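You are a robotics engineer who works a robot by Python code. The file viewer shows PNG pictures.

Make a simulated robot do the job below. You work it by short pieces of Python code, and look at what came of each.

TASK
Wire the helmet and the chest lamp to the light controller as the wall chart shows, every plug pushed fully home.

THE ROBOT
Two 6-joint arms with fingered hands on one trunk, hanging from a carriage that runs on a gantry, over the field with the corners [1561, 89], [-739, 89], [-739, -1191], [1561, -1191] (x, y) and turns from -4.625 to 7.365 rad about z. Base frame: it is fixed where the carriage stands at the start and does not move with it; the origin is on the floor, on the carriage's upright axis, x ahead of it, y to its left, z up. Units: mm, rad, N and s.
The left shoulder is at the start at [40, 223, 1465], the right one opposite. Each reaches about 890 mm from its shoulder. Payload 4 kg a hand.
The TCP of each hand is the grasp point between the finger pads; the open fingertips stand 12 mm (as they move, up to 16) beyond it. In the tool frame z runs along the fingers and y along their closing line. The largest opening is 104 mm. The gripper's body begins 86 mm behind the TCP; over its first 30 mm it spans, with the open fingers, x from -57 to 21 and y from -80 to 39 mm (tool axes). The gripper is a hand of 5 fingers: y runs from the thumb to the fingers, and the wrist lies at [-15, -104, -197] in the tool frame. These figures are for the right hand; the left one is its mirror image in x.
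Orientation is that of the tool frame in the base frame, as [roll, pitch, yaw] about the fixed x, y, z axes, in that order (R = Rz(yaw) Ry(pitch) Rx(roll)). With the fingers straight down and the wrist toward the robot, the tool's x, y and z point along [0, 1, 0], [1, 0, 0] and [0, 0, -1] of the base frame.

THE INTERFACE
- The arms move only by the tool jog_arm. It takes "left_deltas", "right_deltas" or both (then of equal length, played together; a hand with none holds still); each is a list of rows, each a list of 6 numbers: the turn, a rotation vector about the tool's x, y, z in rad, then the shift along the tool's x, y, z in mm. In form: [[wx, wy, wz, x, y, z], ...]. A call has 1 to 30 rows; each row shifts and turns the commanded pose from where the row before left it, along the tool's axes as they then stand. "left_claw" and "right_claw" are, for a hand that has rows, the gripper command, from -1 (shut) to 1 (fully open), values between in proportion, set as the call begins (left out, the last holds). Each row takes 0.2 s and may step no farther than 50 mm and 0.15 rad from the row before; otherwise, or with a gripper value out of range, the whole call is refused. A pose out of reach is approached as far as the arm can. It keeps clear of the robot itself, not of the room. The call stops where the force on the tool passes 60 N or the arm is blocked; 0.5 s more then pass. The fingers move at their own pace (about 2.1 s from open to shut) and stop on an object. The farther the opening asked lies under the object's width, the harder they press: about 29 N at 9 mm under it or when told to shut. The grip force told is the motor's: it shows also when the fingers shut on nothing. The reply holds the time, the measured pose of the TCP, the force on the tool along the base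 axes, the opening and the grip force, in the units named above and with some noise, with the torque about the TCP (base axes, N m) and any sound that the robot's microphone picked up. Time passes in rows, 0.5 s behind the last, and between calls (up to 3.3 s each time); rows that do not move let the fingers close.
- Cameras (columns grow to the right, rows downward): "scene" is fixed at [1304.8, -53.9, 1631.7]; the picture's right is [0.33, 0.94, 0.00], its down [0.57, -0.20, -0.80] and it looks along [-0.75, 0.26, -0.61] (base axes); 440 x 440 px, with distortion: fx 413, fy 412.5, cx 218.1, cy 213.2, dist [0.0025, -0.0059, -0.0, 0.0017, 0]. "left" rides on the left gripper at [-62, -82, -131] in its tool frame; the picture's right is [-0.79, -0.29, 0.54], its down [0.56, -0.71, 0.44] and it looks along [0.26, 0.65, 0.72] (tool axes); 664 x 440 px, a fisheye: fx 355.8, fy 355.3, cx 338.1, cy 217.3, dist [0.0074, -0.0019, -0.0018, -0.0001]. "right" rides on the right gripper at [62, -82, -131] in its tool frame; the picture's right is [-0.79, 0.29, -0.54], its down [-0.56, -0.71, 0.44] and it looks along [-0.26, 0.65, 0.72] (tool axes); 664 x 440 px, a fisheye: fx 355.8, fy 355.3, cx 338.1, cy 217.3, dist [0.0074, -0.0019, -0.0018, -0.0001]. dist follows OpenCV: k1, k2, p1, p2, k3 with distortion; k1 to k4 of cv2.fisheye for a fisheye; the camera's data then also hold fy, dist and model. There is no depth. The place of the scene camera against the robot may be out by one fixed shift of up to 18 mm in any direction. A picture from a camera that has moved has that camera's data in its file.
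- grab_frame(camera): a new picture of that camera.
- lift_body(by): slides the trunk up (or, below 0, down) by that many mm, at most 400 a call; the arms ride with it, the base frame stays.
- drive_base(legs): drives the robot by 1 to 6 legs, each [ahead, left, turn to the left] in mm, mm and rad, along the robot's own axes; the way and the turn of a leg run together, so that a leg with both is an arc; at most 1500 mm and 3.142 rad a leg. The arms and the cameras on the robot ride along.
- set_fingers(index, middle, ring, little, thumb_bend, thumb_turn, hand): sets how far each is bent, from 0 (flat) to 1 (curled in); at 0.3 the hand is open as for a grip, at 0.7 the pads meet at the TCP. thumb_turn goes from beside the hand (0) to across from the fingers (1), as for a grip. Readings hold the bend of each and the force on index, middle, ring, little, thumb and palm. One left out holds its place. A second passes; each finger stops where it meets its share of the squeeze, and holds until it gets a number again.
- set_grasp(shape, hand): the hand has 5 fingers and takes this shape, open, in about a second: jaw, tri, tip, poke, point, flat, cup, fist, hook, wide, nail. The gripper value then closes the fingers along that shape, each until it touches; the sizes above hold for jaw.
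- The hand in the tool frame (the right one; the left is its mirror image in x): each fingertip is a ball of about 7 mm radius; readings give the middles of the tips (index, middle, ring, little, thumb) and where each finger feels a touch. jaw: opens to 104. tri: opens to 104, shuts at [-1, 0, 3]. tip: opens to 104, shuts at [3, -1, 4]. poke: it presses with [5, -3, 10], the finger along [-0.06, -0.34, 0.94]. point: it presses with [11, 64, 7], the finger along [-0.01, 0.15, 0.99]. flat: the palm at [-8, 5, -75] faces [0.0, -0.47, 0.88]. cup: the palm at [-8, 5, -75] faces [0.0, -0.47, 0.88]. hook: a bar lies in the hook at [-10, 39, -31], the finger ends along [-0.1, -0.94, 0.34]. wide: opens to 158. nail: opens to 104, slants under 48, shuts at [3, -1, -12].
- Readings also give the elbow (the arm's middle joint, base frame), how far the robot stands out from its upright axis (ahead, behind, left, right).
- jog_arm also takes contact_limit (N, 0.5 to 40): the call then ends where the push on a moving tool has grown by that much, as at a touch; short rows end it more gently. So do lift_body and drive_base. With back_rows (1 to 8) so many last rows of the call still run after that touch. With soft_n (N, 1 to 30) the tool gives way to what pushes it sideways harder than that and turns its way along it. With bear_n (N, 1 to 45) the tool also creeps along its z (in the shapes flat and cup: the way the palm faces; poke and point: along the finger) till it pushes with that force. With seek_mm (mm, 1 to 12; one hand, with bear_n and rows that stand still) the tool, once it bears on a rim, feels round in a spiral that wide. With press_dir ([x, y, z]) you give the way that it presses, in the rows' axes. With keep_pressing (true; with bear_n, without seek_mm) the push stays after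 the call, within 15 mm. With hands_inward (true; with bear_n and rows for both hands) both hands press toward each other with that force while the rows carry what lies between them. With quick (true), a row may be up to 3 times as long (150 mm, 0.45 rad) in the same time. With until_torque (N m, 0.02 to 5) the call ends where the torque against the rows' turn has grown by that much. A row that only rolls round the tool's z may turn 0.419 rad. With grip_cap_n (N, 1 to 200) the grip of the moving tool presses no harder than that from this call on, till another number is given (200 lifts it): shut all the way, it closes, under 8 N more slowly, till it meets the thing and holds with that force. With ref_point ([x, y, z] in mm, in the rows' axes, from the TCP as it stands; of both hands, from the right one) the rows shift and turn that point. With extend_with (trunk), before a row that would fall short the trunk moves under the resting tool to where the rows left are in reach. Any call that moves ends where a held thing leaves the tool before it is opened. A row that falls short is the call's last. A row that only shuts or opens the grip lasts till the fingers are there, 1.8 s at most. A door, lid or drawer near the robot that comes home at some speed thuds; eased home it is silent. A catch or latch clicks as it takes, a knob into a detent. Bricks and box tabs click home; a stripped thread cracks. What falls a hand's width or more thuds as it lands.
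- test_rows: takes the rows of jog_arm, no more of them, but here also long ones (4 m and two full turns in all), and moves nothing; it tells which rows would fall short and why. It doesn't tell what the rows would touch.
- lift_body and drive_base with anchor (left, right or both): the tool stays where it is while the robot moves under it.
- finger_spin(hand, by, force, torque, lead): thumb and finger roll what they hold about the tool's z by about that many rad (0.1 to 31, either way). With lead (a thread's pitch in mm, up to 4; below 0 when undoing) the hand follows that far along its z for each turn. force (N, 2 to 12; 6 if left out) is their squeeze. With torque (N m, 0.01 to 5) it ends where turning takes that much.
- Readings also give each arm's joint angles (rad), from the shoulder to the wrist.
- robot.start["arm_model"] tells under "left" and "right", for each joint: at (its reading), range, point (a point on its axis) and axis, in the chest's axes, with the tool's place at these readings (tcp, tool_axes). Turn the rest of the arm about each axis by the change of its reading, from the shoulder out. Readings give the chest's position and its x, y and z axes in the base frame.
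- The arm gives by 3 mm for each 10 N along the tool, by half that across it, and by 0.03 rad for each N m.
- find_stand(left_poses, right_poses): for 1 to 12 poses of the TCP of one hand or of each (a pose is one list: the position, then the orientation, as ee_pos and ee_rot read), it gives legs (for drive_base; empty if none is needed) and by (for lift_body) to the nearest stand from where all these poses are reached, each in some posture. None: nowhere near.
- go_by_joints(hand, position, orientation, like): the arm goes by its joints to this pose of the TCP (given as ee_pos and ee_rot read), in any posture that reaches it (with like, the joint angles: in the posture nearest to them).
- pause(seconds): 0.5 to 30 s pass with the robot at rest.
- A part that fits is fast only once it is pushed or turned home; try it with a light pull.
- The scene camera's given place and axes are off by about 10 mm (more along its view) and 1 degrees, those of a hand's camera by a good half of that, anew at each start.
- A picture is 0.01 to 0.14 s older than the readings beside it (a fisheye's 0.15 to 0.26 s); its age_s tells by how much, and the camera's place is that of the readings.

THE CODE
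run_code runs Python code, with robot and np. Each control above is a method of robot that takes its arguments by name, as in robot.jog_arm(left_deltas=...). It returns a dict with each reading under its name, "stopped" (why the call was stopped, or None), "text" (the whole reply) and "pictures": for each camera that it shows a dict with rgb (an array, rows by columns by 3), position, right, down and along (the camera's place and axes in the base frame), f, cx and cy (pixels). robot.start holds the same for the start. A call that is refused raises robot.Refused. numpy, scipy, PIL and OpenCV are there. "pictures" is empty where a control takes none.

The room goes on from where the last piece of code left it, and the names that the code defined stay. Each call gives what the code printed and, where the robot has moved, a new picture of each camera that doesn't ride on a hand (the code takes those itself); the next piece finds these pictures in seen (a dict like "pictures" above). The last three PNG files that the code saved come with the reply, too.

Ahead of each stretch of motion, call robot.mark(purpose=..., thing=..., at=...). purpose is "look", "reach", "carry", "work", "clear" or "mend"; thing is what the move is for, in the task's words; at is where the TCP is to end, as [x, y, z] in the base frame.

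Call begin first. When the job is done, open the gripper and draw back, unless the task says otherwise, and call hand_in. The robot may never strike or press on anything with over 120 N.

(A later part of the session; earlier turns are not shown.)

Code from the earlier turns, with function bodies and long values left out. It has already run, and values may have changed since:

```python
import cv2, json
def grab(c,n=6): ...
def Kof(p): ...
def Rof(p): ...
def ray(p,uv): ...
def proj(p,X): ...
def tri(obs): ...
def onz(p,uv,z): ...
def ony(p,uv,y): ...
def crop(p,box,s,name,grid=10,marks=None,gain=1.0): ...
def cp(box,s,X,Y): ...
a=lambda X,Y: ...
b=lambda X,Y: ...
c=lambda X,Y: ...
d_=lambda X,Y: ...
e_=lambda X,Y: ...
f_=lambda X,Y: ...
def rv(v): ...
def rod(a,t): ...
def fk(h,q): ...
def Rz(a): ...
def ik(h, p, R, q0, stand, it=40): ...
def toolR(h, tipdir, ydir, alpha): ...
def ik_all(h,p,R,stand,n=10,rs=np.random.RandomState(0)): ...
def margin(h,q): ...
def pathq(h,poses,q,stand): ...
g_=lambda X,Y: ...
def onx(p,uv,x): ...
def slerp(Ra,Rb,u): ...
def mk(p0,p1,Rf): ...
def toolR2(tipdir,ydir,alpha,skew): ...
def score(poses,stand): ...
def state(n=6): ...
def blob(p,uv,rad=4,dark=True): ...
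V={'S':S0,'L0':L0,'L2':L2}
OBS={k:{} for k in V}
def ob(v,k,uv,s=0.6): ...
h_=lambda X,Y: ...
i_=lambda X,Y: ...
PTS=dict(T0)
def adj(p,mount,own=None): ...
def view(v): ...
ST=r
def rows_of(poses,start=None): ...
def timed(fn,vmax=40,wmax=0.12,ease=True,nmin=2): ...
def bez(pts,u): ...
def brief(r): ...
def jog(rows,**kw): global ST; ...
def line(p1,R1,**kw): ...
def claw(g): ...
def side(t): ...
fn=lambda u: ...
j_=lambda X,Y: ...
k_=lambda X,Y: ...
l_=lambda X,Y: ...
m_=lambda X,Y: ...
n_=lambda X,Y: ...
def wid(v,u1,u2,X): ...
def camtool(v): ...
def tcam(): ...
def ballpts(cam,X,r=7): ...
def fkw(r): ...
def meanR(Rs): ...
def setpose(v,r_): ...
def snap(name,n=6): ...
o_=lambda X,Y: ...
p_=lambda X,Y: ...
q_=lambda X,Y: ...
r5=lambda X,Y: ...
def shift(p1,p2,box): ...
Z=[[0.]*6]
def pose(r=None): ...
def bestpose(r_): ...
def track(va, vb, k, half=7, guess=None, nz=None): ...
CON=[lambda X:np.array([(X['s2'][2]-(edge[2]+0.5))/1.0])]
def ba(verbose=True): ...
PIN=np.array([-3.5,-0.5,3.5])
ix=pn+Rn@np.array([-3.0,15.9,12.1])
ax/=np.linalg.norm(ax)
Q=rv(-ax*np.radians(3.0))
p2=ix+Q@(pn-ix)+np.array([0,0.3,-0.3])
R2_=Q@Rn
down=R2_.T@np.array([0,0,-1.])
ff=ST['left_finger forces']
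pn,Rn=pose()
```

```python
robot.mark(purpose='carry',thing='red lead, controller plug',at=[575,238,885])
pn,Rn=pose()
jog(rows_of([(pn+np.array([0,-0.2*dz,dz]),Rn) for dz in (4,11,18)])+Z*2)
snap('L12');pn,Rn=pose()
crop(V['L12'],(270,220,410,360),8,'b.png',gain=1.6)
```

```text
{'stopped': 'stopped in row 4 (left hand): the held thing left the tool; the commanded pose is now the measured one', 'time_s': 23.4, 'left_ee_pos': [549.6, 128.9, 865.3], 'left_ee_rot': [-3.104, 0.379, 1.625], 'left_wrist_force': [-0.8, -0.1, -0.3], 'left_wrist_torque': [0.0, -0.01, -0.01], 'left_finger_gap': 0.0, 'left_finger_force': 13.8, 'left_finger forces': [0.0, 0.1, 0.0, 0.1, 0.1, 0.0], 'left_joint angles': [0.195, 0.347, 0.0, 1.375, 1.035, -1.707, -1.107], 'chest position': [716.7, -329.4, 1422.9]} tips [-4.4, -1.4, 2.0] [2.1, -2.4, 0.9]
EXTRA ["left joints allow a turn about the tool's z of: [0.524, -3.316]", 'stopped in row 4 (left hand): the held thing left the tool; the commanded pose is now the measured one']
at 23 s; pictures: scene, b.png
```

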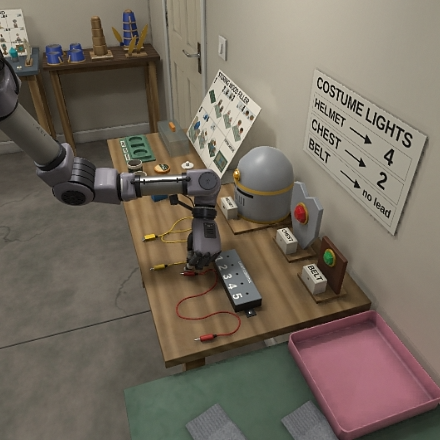

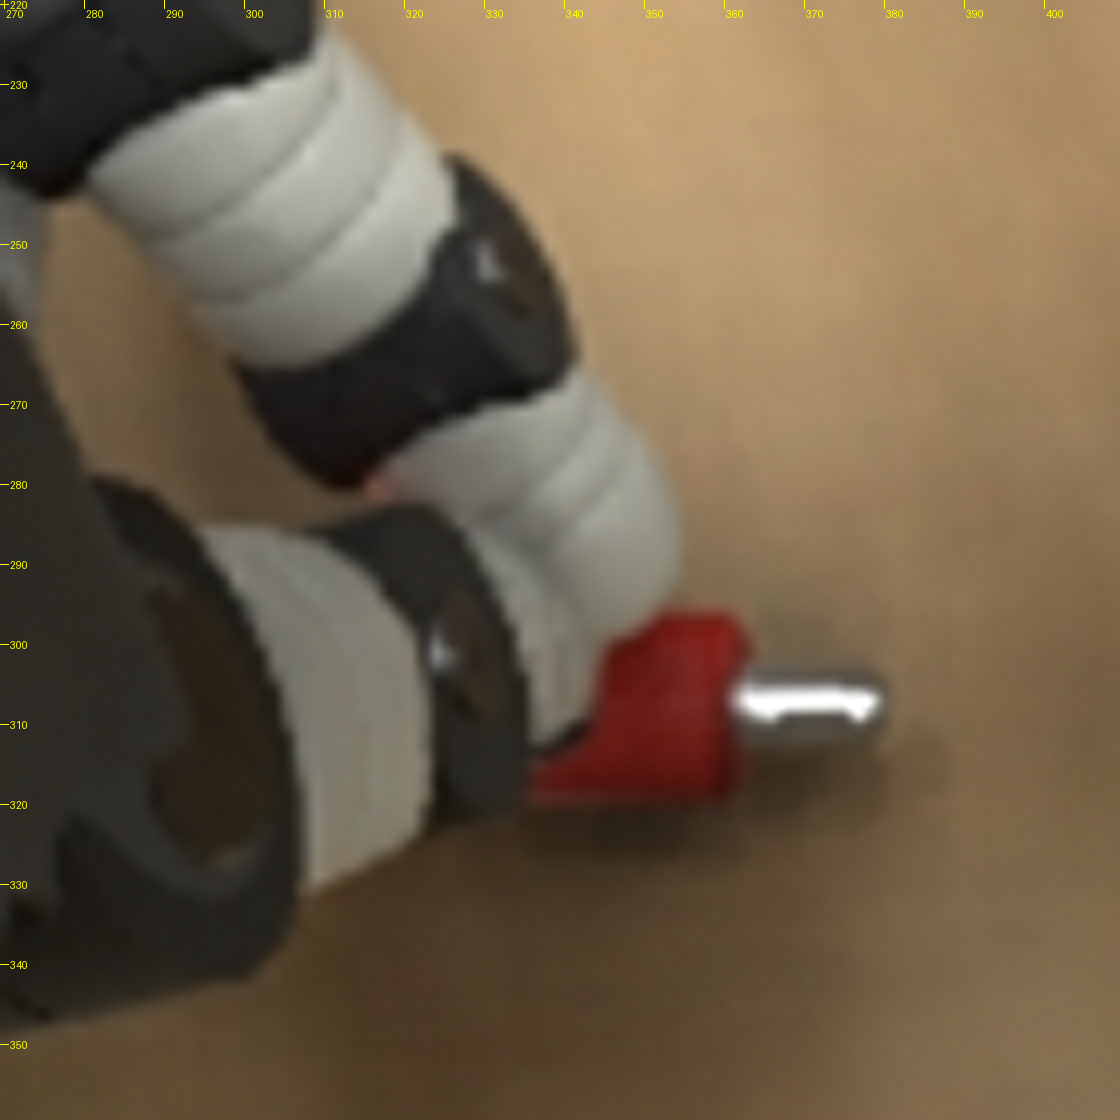

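```python
robot.mark(purpose='mend',thing='red lead, controller plug',at=[549,130,840])
r_=robot.set_grasp(shape='nail',hand='left');ST=r_;brief(r_);print(r_['left_fingertips'],r_['left_bend'])
jog(Z*8,left_claw=claw(24),grip_cap_n=200);print(ST['left_fingertips'],ST['left_bend'])
snap('L13');pn,Rn=pose()
tp=V['L13']['tips'];print([pn+Rn@t for t in tp])
crop(V['L13'],(0,0,664,440),2,'a.png',grid=50,gain=1.3)
crop(V['L13'],(260,210,410,360),8,'b.png',gain=1.6,marks=np.r_[ballpts(tcam(),tp[0],6),ballpts(tcam(),tp[4])])
```

```text
{'stopped': None, 'time_s': 24.3, 'left_ee_pos': [549.4, 128.6, 865.2], 'left_ee_rot': [-3.104, 0.379, 1.625], 'left_wrist_force': [1.4, -1.0, -1.3], 'left_wrist_torque': [-0.03, 0.01, 0.02], 'left_finger_gap': 99.2, 'left_finger_force': 0.0, 'left_finger forces': [0.1, 0.0, 0.0, 0.1, 0.0, 0.0], 'left_joint angles': [0.195, 0.347, 0.0, 1.375, 1.035, -1.707, -1.107], 'chest position': [716.7, -329.5, 1422.9]} tips [-11.3, 56.8, 3.7] [0.2, -56.1, 2.8]
[[-11.3, 56.8, 3.7], [10.3, -3.4, -47.6], [26.1, -7.2, -57.1], [42.4, -8.7, -64.5], [0.2, -56.1, 2.8]] [0.31, 0.93, 0.96, 0.97, 0.32, 0.98]
{'stopped': None, 'time_s': 27.7, 'left_ee_pos': [549.4, 128.7, 865.1], 'left_ee_rot': [-3.104, 0.379, 1.625], 'left_wrist_force': [-0.9, 0.0, -0.1], 'left_wrist_torque': [0.01, 0.0, 0.01], 'left_finger_gap': 24.8, 'left_finger_force': 0.1, 'left_finger forces': [0.0, 0.0, 0.0, 0.0, 0.0, 0.0], 'left_joint angles': [0.195, 0.347, 0.0, 1.375, 1.035, -1.707, -1.107], 'chest position': [716.7, -329.5, 1422.9]} tips [-7.9, 18.7, -11.9] [-1.0, -20.9, -13.6]
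EXTRA ['left_mean force: [0.06, -0.09, -0.08]', 'right_mean force: [-0.11, 0.04, -0.1]', "left joints allow a turn about the tool's z of: [0.524, -3.316]"]
[[-7.9, 18.7, -11.9], [10.1, -3.5, -47.0], [26.5, -7.1, -55.0], [42.2, -9.5, -62.4], [-1.0, -20.9, -13.6]] [0.71, 0.93, 0.95, 0.96, 0.5, 1.0]
[array([568.4 , 127.02, 878.31]), array([545.94, 155.86, 905.01]), array([541.66, 173.9 , 906.49]), array([538.6 , 191.11, 907.64]), array([528.54, 132.46, 878.72])]
at 28 s; pictures: scene, a.png, b.png
```

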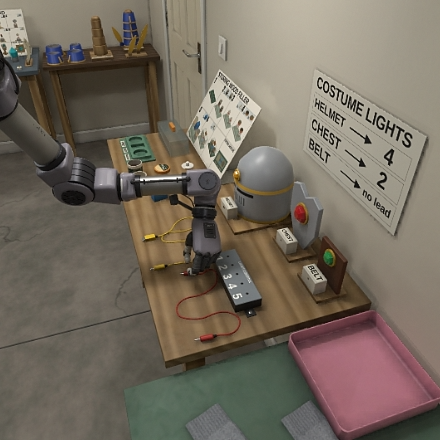

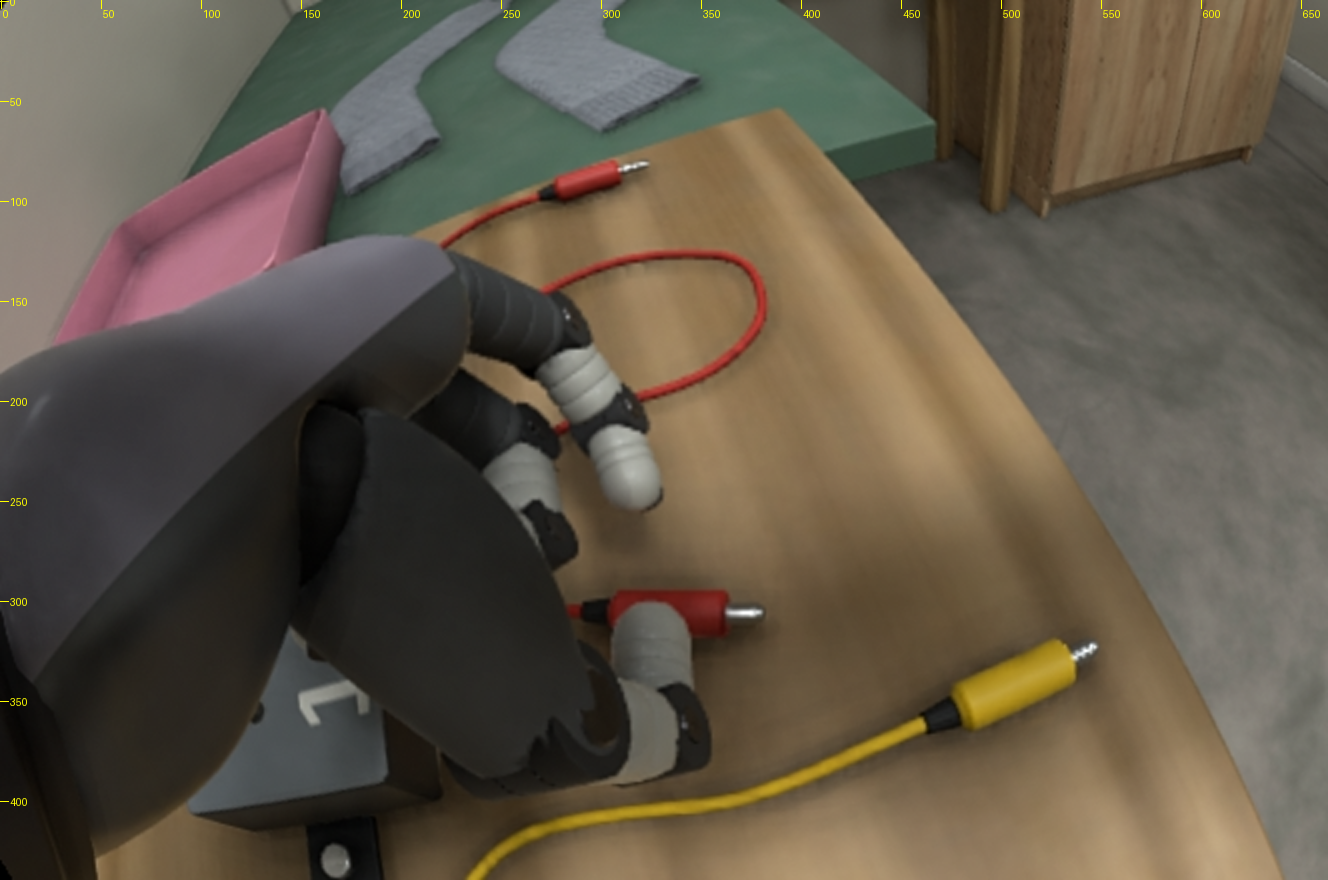

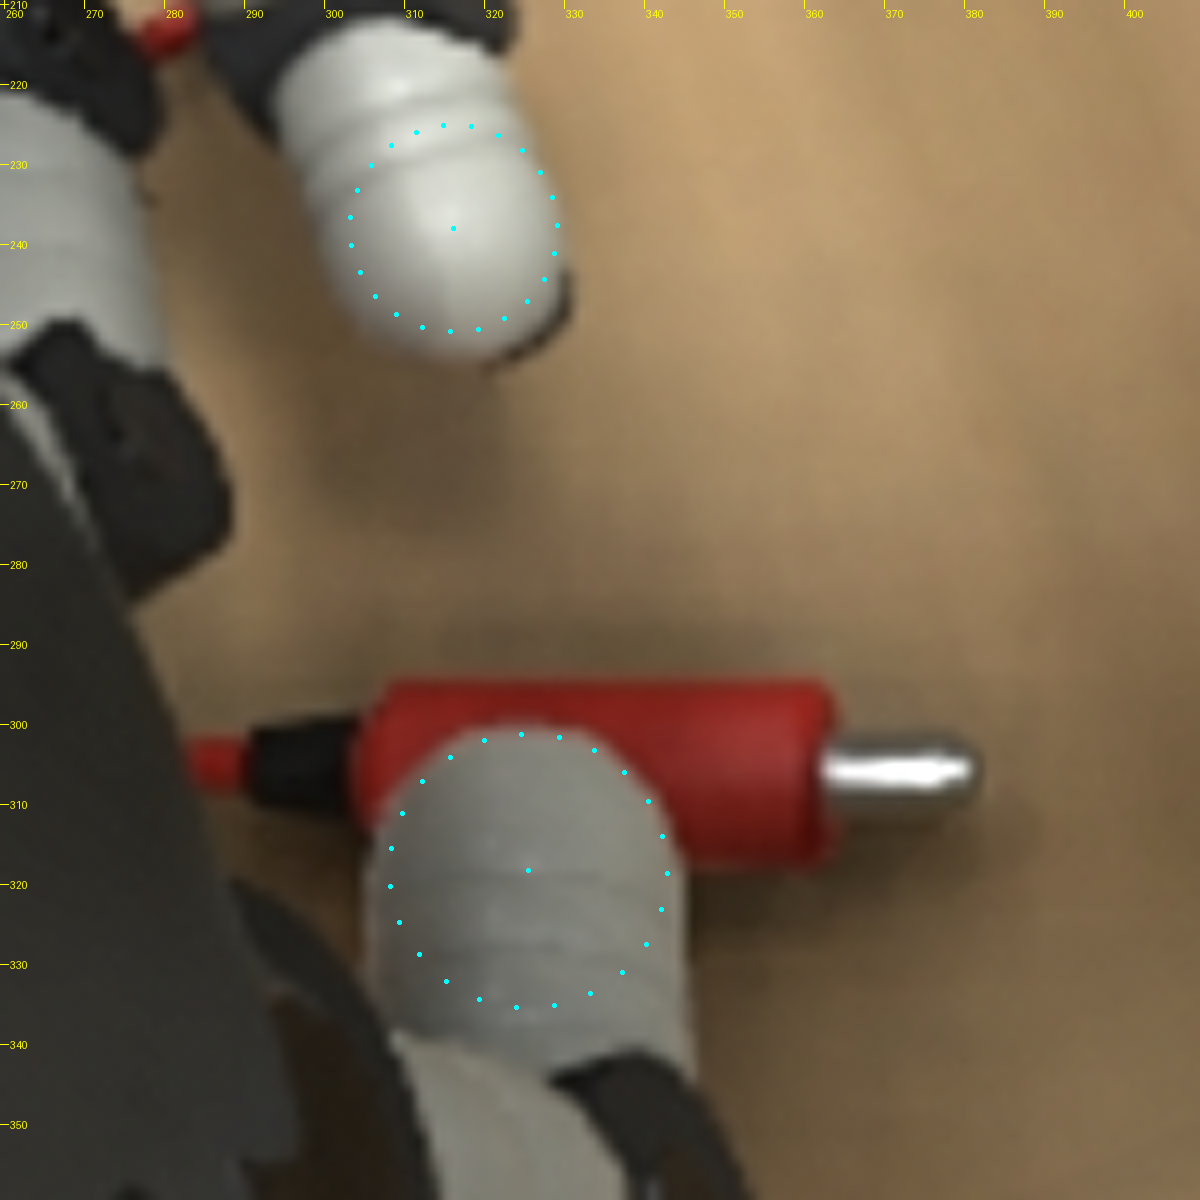

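```python
for k in OBS['L6']:
    if k=='r1tip': continue
    uv,sc=track('L6','L13',k,half=5);print(k,uv,round(sc,2))
    if sc>0.88: ob('L13',k,uv,OBS['L5'][k][1])
CON.append(lambda X:np.array([(X[k][2]-846.3)/0.6 for k in('r1tip','r1boot','y1tip','y1boot','r2tip','r2boot')]))
sd=ba()
u_=lambda X,Y:cp((260,210),8,X,Y)
pts=[onz(view('L13'),u_(*q),846.3) for q in((984,773),(822,771),(368,766),(250,764))];print(np.array(pts))
print('dia',wid('L13',u_(760,680),u_(760,868),pts[1]),'pin',wid('L13',u_(900,731),u_(900,813),pts[0]))
t1=pts[0]-pts[3];t1/=np.linalg.norm(t1);print(t1)
PINN=np.array([-3.7,-1,-12.5])
for beta in (15,18,20):
  for sk_ in (10,14):
    Rg=toolR2(t1,side(t1),np.radians(90-beta),np.radians(sk_));want=pts[1]-t1*12;want[2]=848;pg=want-Rg@PINN
    f_a=pg+Rg@np.array([54.4,17.5,-44]);f_b=pg+Rg@np.array([57.5,20,-80]);u=(869.7-f_a[2])/(f_b[2]-f_a[2]);print(beta,sk_,f_a,f_a+max(u,0)*(f_b-f_a))
```

```text
cA [194.27 390.55] 0.98
scrL [167.53 429.95] 0.98
r2tip [324.88  80.8 ] 0.92
r2boot [273.24  95.71] 0.99
tab [389.25  52.78] 1.0
y1tip [548.21 323.  ] 0.97
y1boot [471.41 356.8 ] 0.98
n1a [149.22 346.15] 0.93
n1b [184.35 355.62] 0.99
n1c [154.88 362.67] 0.99
S rms 0.26 {} 
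L0 rms 0.27 {} (array([-0.1 , -0.27,  0.21]), array([ 0.29,  0.07, -0.08]))
L2 rms 0.24 {} (array([0.53, 0.2 , 0.23]), array([-0.59, -0.14,  0.39]))
L3 rms 0.28 {} (array([ 7.24,  2.45, 12.31]), array([-0.75,  1.  ,  1.67]))
L4 rms 0.39 {} (array([1.14, 0.  , 5.19]), array([0.36, 0.54, 1.25]))
L5 rms 0.14 {} (array([-0.02,  0.25, -0.16]), array([-1.03,  0.9 ,  1.11]))
L6 rms 0.28 {} (array([-0.37, -0.37, -0.78]), array([ 0.39, -0.42, -0.3 ]))
L13 rms 0.3 {} (array([-0.05,  0.55, -0.27]), array([-0.34, -0.01, -0.23]))
tips [[0.7, -2.1], [-0.3, 1.1], [1.0, 0.2], [1.5, -0.8], [-0.9, 1.0]]
L [-3.49 -3.39  2.7 ] [3.72 0.93 0.39] +- [2.17 2.05 2.58] [0.48 0.57 0.67]
S [ 4.38 -8.75 -4.8 ] [12.84 -0.86 -3.25]
[[538.48 108.15 846.3 ]
 [542.25 117.56 846.3 ]
 [552.72 145.3  846.3 ]
 [555.52 152.95 846.3 ]]
dia 11.827299525022456 pin 5.112642501889981
[-0.36 -0.93  0.  ]
15 10 [577.76 188.07 862.79] [579.05 190.35 869.7 ]
15 14 [573.95 189.95 862.68] [575.22 192.31 869.7 ]
18 10 [578.   188.71 859.28] [580.18 192.73 869.7 ]
18 14 [574.19 190.59 859.15] [576.33 194.73 869.7 ]
20 10 [578.13 189.04 856.93] [581.   194.47 869.7 ]
20 14 [574.31 190.91 856.79] [577.14 196.49 869.7 ]
at 28 s; pictures: none, as the robot has not moved
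```

```python
Rg=toolR2(t1,side(t1),np.radians(67),np.radians(13));want=pts[1]-t1*12.3;want[2]=851.5;pg=want-Rg@PINN
p0,R0=pose()
jog(rows_of(timed(lambda u:(bez([p0,pg+np.array([0,-1,12]),pg],u),slerp(R0,Rg,min(1,u*1.4))),vmax=12,nmin=4)))
down=Rg.T@np.array([0,0,-1.])
jog(Z*4,bear_n=3,press_dir=down.tolist())
snap('L14');pn,Rn=pose();tp=V['L14']['tips'];print('want',want,'pinch',pn+Rn@PINN,[pn+Rn@tp[i] for i in (0,4)])
crop(V['L14'],(260,210,410,360),8,'b.png',gain=1.6,marks=proj(view('L14'),pts))
```

```text
{'stopped': None, 'time_s': 29.0, 'left_ee_pos': [546.2, 127.0, 837.3], 'left_ee_rot': [-3.041, 0.391, 1.452], 'left_wrist_force': [1.3, -1.2, 0.0], 'left_wrist_torque': [-0.03, 0.02, 0.0], 'left_finger_gap': 24.8, 'left_finger_force': 0.1, 'left_finger forces': [0.0, 0.1, 0.1, 0.0, 0.1, 0.0], 'left_joint angles': [0.297, 0.255, 0.0, 1.178, 0.836, -1.782, -1.335], 'chest position': [716.6, -329.5, 1422.9]} tips [-7.9, 18.7, -11.9] [-1.0, -20.9, -13.6]
EXTRA ["left joints allow a turn about the tool's z of: [0.698, -3.84]"]
{'stopped': None, 'time_s': 30.1, 'left_ee_pos': [547.0, 127.2, 834.6], 'left_ee_rot': [-3.041, 0.39, 1.452], 'left_wrist_force': [0.0, -1.0, 2.8], 'left_wrist_torque': [-0.03, -0.09, -0.03], 'left_finger_gap': 25.1, 'left_finger_force': 0.0, 'left_finger forces': [3.4, 0.1, 0.0, 0.0, 0.0, 0.0], 'left_joint angles': [0.3, 0.253, 0.0, 1.164, 0.833, -1.775, -1.344], 'chest position': [716.6, -329.5, 1423.0]} tips [-7.9, 18.7, -11.9] [-1.0, -20.9, -13.6]
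EXTRA ['left_mean force: [-0.01, -0.26, 0.94]', 'left_touch: [[-3.1, 18.4, -5.6], -, -, -, -]', 'right_mean force: [-0.08, 0.0, -0.15]', "left joints allow a turn about the tool's z of: [0.524, -3.84]"]
want [546.63 129.06 851.5 ] pinch [547.28 128.87 847.84] [array([566.11, 121.73, 847.07]), array([528.17, 134.85, 849.66])]
at 30 s; pictures: scene, b.png
```

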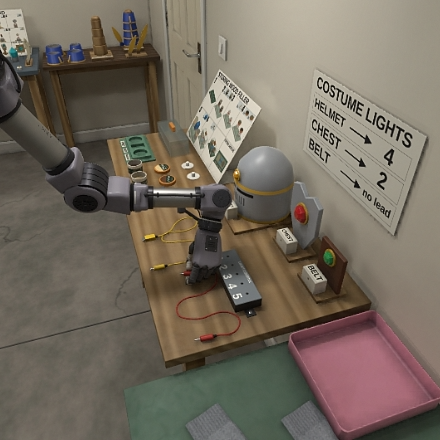

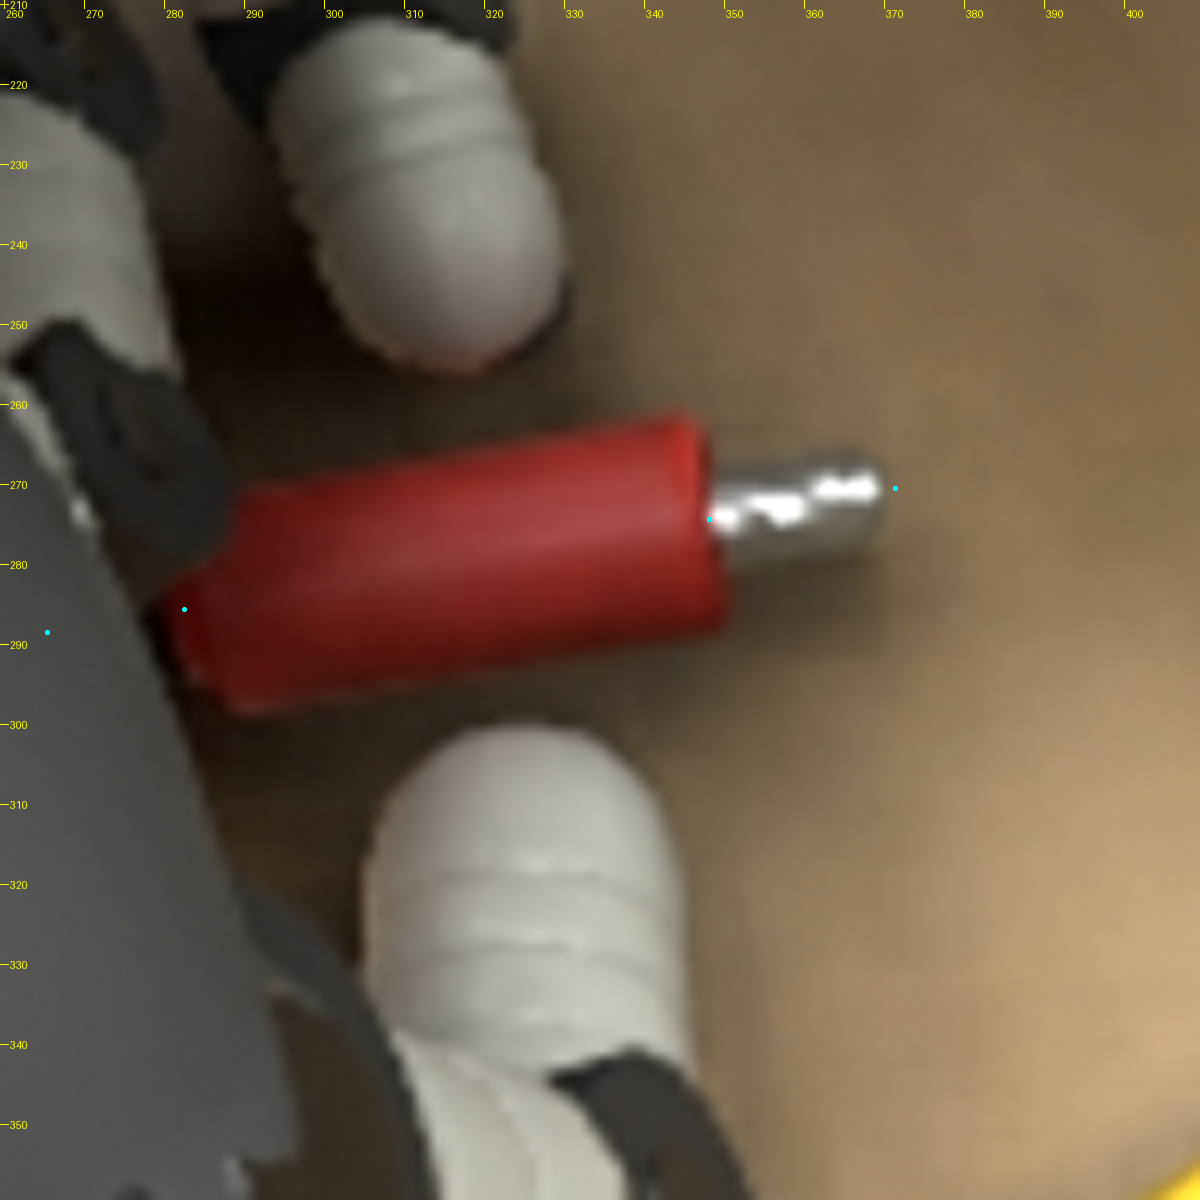

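```python
pn,Rn=pose()
ix=pn+Rn@np.array([-3.1,18.4,-5.6]); ax=-t1
Q=rv(-ax*np.radians(1.7))
p2=ix+Q@(pn-ix)+np.array([0,0,-0.3]);R2_=Q@Rn
print(ix,p2+R2_@np.array([-1,-20.9,-13.6]))
down=R2_.T@np.array([0,0,-1.])
jog(rows_of([(p2,R2_)])+Z*6,bear_n=3,press_dir=down.tolist(),left_claw=-1,grip_cap_n=6)
snap('L15');pn,Rn=pose();tp=V['L15']['tips'];print('pinch',pn+Rn@PINN,[pn+Rn@tp[i] for i in (0,4)])
crop(V['L15'],(260,210,410,360),8,'b.png',gain=1.6,marks=proj(view('L15'),pts))
```

```text
[565.44 123.9  839.48] [527.9  134.95 848.21]
{'stopped': None, 'time_s': 32.0, 'left_ee_pos': [546.2, 128.5, 833.9], 'left_ee_rot': [-3.071, 0.394, 1.439], 'left_wrist_force': [0.2, -0.2, 1.7], 'left_wrist_torque': [-0.01, -0.01, -0.03], 'left_finger_gap': 8.0, 'left_finger_force': 6.2, 'left_finger forces': [3.6, 0.1, 0.0, 0.1, 5.2, 0.0], 'left_joint angles': [0.309, 0.262, 0.0, 1.14, 0.862, -1.773, -1.36], 'chest position': [716.6, -329.3, 1422.9]} tips [-7.0, 7.9, -12.6] [-0.7, -14.1, -13.5]
EXTRA ['left_mean force: [-0.73, -0.28, 2.72]', 'left_touch: [[-5.0, 2.8, -11.3], -, -, -, [0.0, -8.5, -9.6]]', 'right_mean force: [0.17, 0.17, 0.01]', "left joints allow a turn about the tool's z of: [0.524, -3.84]"]
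pinch [546.36 129.97 847.21] [array([554.74, 125.59, 847.98]), array([533.93, 135.14, 847.84])]
at 32 s; pictures: scene, b.png
```

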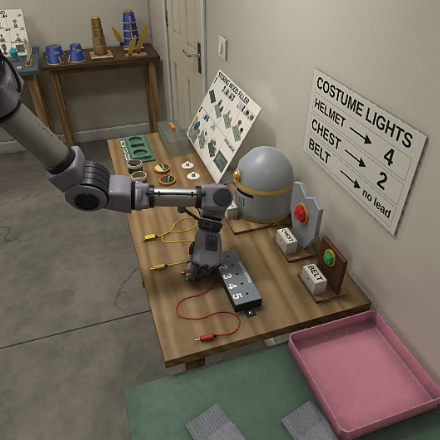

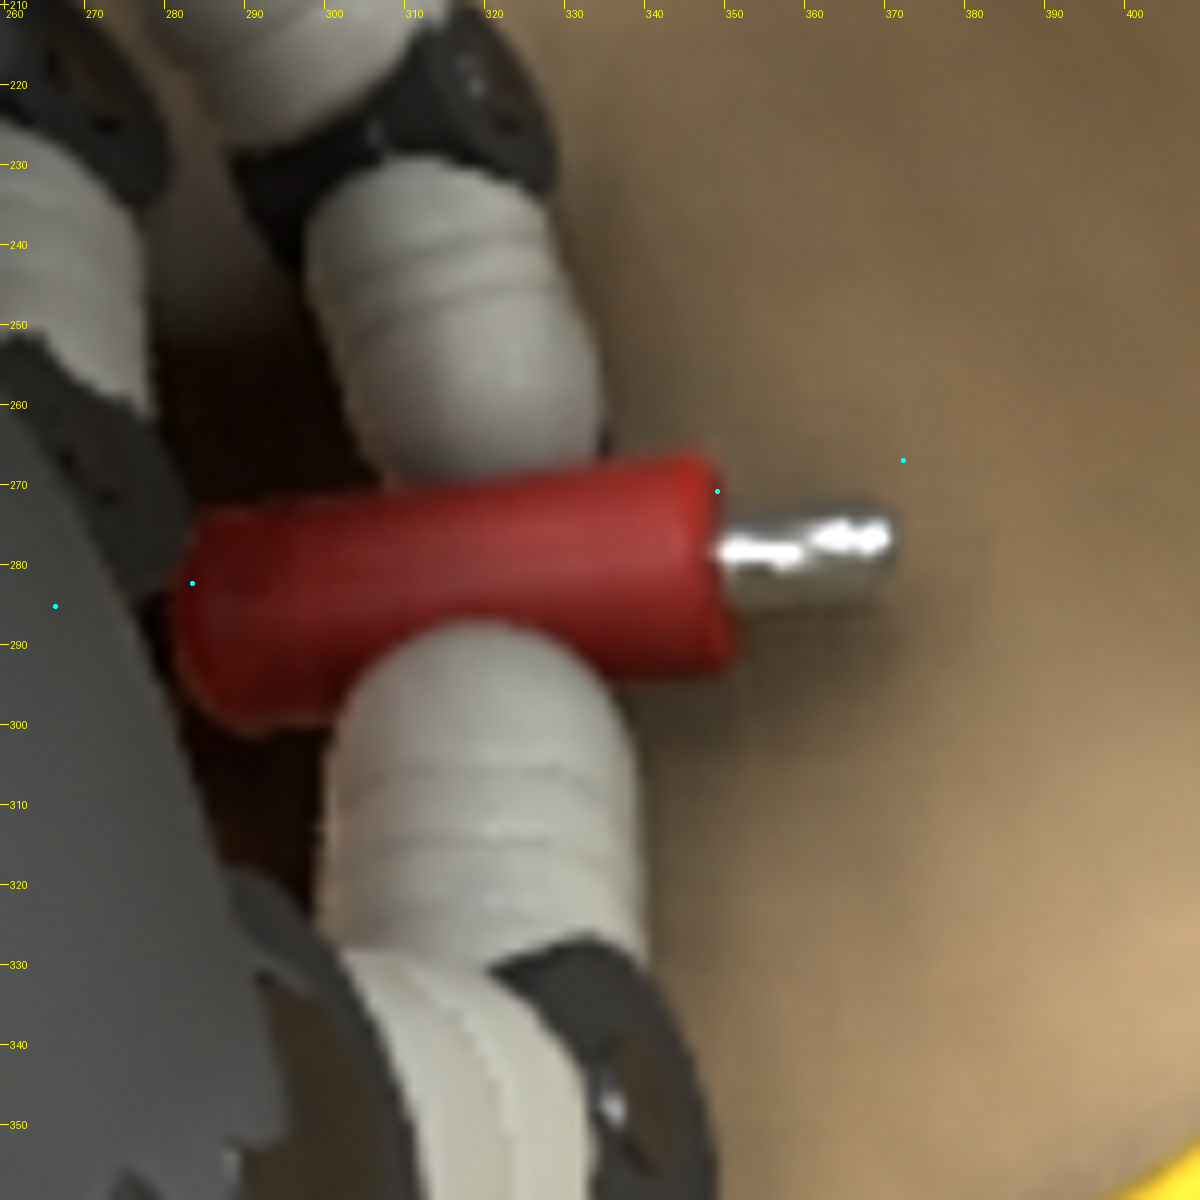

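```python
robot.mark(purpose='carry',thing='red lead, controller plug',at=[575,238,885])
pn,Rn=pose()
jog(rows_of([(pn+np.array([0,-0.1*dz,dz]),Rn) for dz in (4,11,18)])+Z*2)
snap('L16');pn,Rn=pose()
crop(V['L16'],(260,210,410,360),8,'b.png',gain=1.6)
```

```text
{'stopped': None, 'time_s': 33.2, 'left_ee_pos': [547.5, 124.5, 849.9], 'left_ee_rot': [-3.076, 0.395, 1.439], 'left_wrist_force': [-0.3, -0.4, -0.1], 'left_wrist_torque': [0.01, 0.0, -0.01], 'left_finger_gap': 6.1, 'left_finger_force': 3.3, 'left_finger forces': [2.3, 0.0, 0.1, 0.1, 2.3, 0.0], 'left_joint angles': [0.278, 0.278, 0.0, 1.237, 0.901, -1.815, -1.306], 'chest position': [716.6, -329.5, 1422.9]} tips [-6.8, 7.0, -11.7] [-1.4, -14.0, -13.7]
EXTRA ['left_mean force: [0.17, -0.21, -0.1]', 'left_touch: [[-4.0, 2.5, -9.2], -, -, -, [-0.7, -8.1, -11.5]]', 'right_mean force: [-0.36, 0.1, 0.12]', "left joints allow a turn about the tool's z of: [0.698, -3.665]"]
at 33 s; pictures: scene, b.png
```

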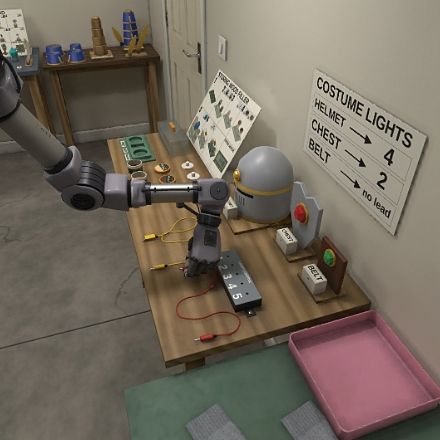

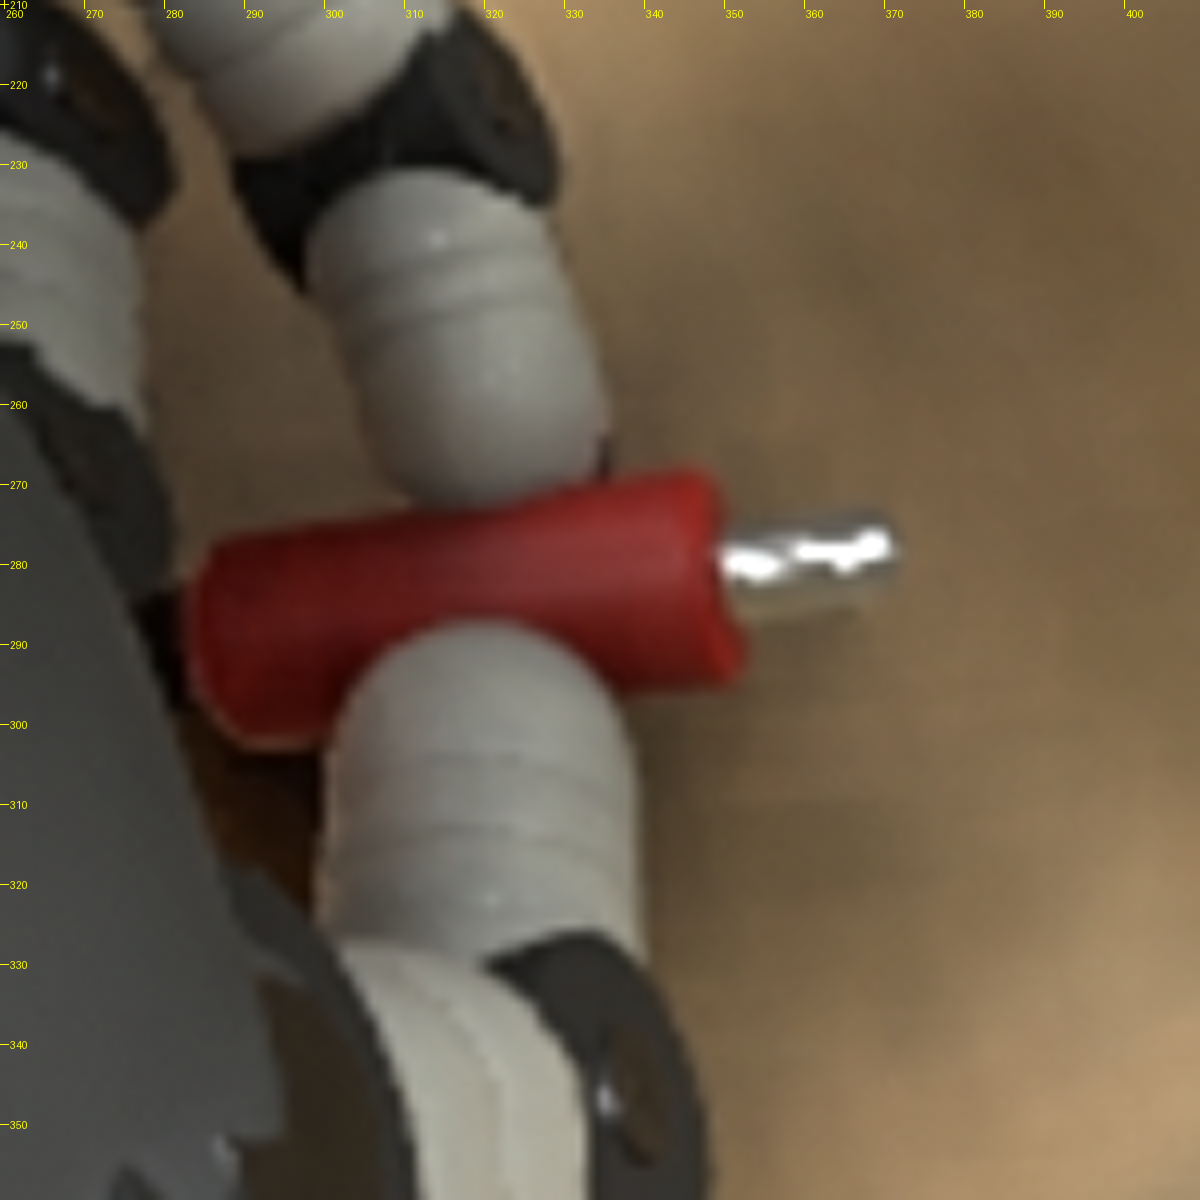

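```python
r_=robot.pause(seconds=1.0);ST=r_;brief(r_)
snap('L17')
for bx in ((340,262,378,300),(278,272,305,305),(300,285,342,310),(305,240,337,270)): print(shift(V['L16'],V['L17'],bx))
crop(V['L17'],(260,210,410,360),8,'b.png',gain=1.6)
S17=grab('scene',10)
crop(S17,(165,225,225,285),18,'c.png',gain=1.8,grid=5)
```

```text
{'stopped': None, 'time_s': 34.2, 'left_ee_pos': [547.7, 124.7, 850.0], 'left_ee_rot': [-3.076, 0.395, 1.439], 'left_wrist_force': [0.3, 0.3, -0.1], 'left_wrist_torque': [0.02, -0.03, -0.02], 'left_finger_gap': 6.1, 'left_finger_force': 2.7, 'left_finger forces': [2.3, 0.0, 0.1, 0.1, 2.2, 0.0], 'left_joint angles': [0.278, 0.278, 0.0, 1.237, 0.901, -1.815, -1.306], 'chest position': [716.7, -329.5, 1422.9]} tips [-6.8, 7.0, -11.7] [-1.4, -14.0, -13.7]
EXTRA ['left_mean force: [0.09, 0.12, 0.02]', 'left_touch: [[-3.4, 3.5, -9.7], -, -, -, [-1.4, -8.2, -11.5]]', 'right_mean force: [-0.26, -0.28, -0.04]']
[-0.21  0.01]
[0.07 0.06]
[0.07 0.01]
[ 0.08 -0.03]
at 34 s; pictures: scene, b.png, c.png
```

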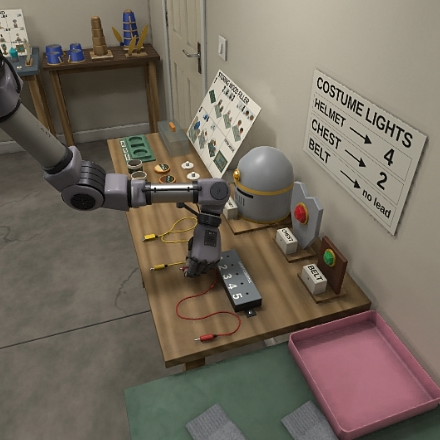

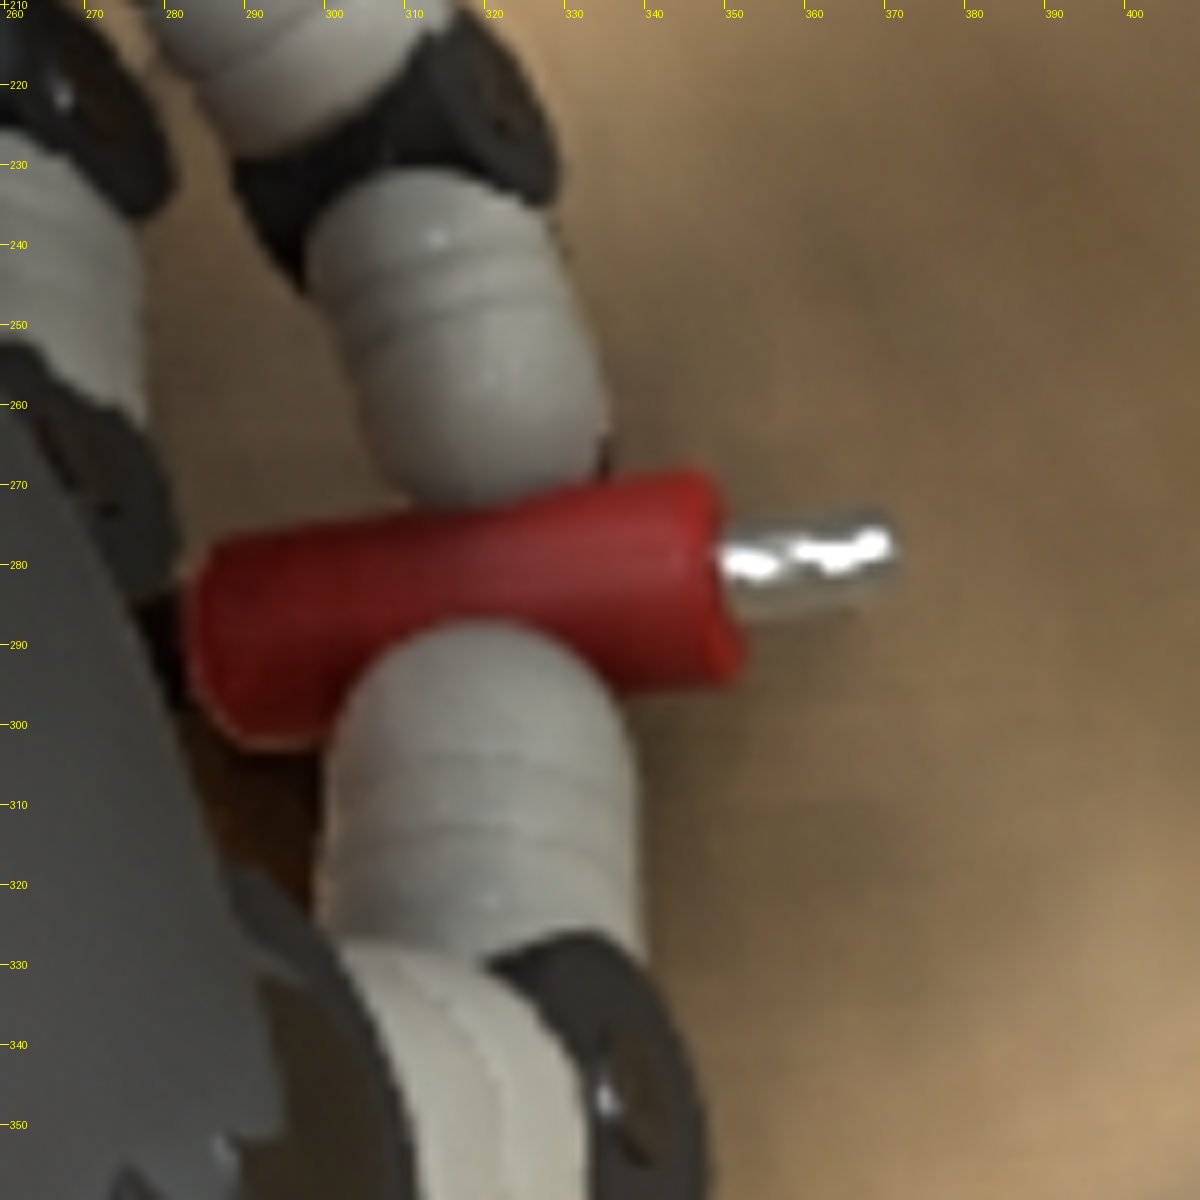

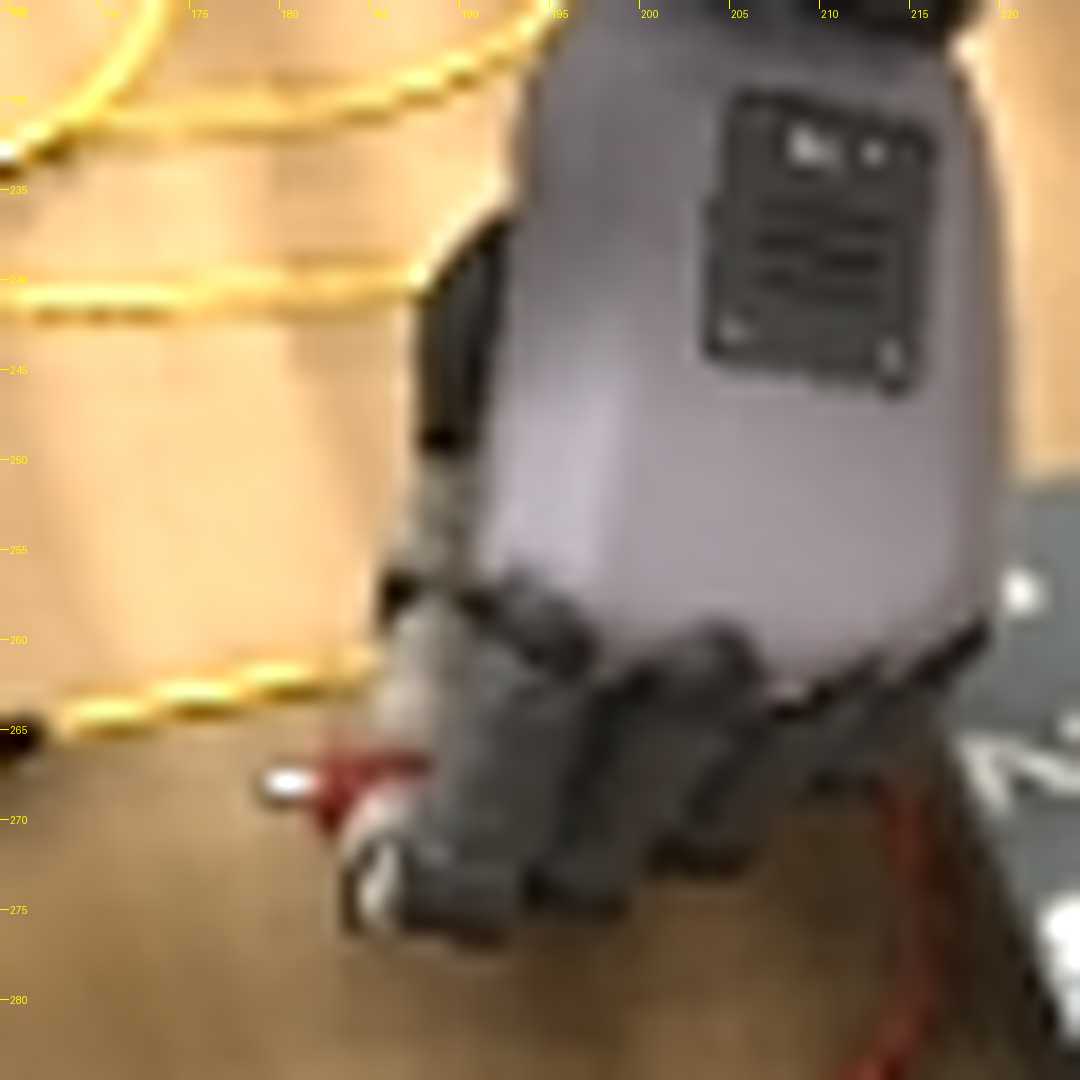

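```python
from skimage import measure as _m
```

```text
Traceback (most recent call last):
  File "code38", line 2, in <module>
    from skimage import measure as _m
ModuleNotFoundError: No module named 'skimage'
at 34 s; pictures: none, as the robot has not moved
```

```python
def colmap(p,col):
    I=p['rgb'].astype(np.float32); Y=cv2.GaussianBlur(I,(0,0),0.5)
    R_,G_,B_=Y[...,0],Y[...,1],Y[...,2]
    if col=='r': return (R_-G_)/(R_+G_+12)
    return (np.minimum(R_,G_*1.15)-B_)/(G_+B_+12)
def outline(p,col,seed,thr,box=(250,220,420,340),s=4):
    x0,y0,x1,y1=box;M=cv2.resize(colmap(p,col)[y0:y1,x0:x1],None,fx=s,fy=s,interpolation=cv2.INTER_CUBIC)
    m=(M>thr).astype(np.uint8);n,lab=cv2.connectedComponents(m);l=lab[int((seed[1]-y0)*s),int((seed[0]-x0)*s)]
    cs,_=cv2.findContours((lab==l).astype(np.uint8),cv2.RETR_EXTERNAL,cv2.CHAIN_APPROX_NONE);c_=max(cs,key=len)[:,0].astype(float)
    return (c_[::5]+.5)/s-.5+np.array([x0,y0])
def rays(p,uvs):
    n=cv2.fisheye.undistortPoints(np.array(uvs,float).reshape(-1,1,2),Kof(p),np.array(p['dist'],float))[:,0]
    d=np.c_[n,np.ones(len(n))]@Rof(p).T;return d/np.linalg.norm(d,axis=1)[:,None]
def sdfcyl(X,F,t,r,a0,a1,rr):
    a_=(X-F)@t;rad=np.linalg.norm(X-F-a_[...,None]*t,axis=-1)
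    q1=rad-(r-rr);q2=np.abs(a_-(a0+a1)/2)-((a1-a0)/2-rr)
    return np.hypot(np.maximum(q1,0),np.maximum(q2,0))+np.minimum(np.maximum(q1,q2),0)-rr
def raysdf(o,D,F,t,r,a0,a1,rr):
    s0=D@(F+t*(a0+a1)/2-o);ss=s0[:,None]+np.linspace(-14,14,141)[None]
    return sdfcyl(o+ss[...,None]*D[:,None],F,t,r,a0,a1,rr).min(1)
def tdir(al,sk): return np.sin(al)*np.array([-np.cos(sk),-np.sin(sk),0])+np.cos(al)*np.array([0,0,1.])
def rim(cam,F,t,r,a,n=24):
    e1=np.cross(t,[0,0,1.]);e1/=np.linalg.norm(e1);e2=np.cross(t,e1)
    return proj(cam,[F+t*a+r*(np.cos(u)*e1+np.sin(u)*e2) for u in np.linspace(0,2*np.pi,n,endpoint=False)])
for v in ('L14','L15','L17'):
    M=colmap(V[v],'r');print(v,M[280,330],M[262,345],M[300,345],M[290,290],M[266,295],M[306,290])
ol=outline(V['L17'],'r',(330,280),0.33)
crop(V['L17'],(270,250,390,315),11,'a.png',gain=1.8,marks=ol)
ol14=outline(V['L14'],'r',(330,278),0.33)
crop(V['L14'],(270,250,390,315),11,'b.png',gain=1.8,marks=ol14)
```

```text
L14 0.44991982 0.32529554 0.07603737 0.5275076 0.1119726 0.13641976
L15 0.3534479 0.074460715 0.06947952 0.5068538 0.21326998 0.22636043
L17 0.36916456 0.09018694 0.08912961 0.509864 0.09020947 0.2494835
at 34 s; pictures: a.png, b.png
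```

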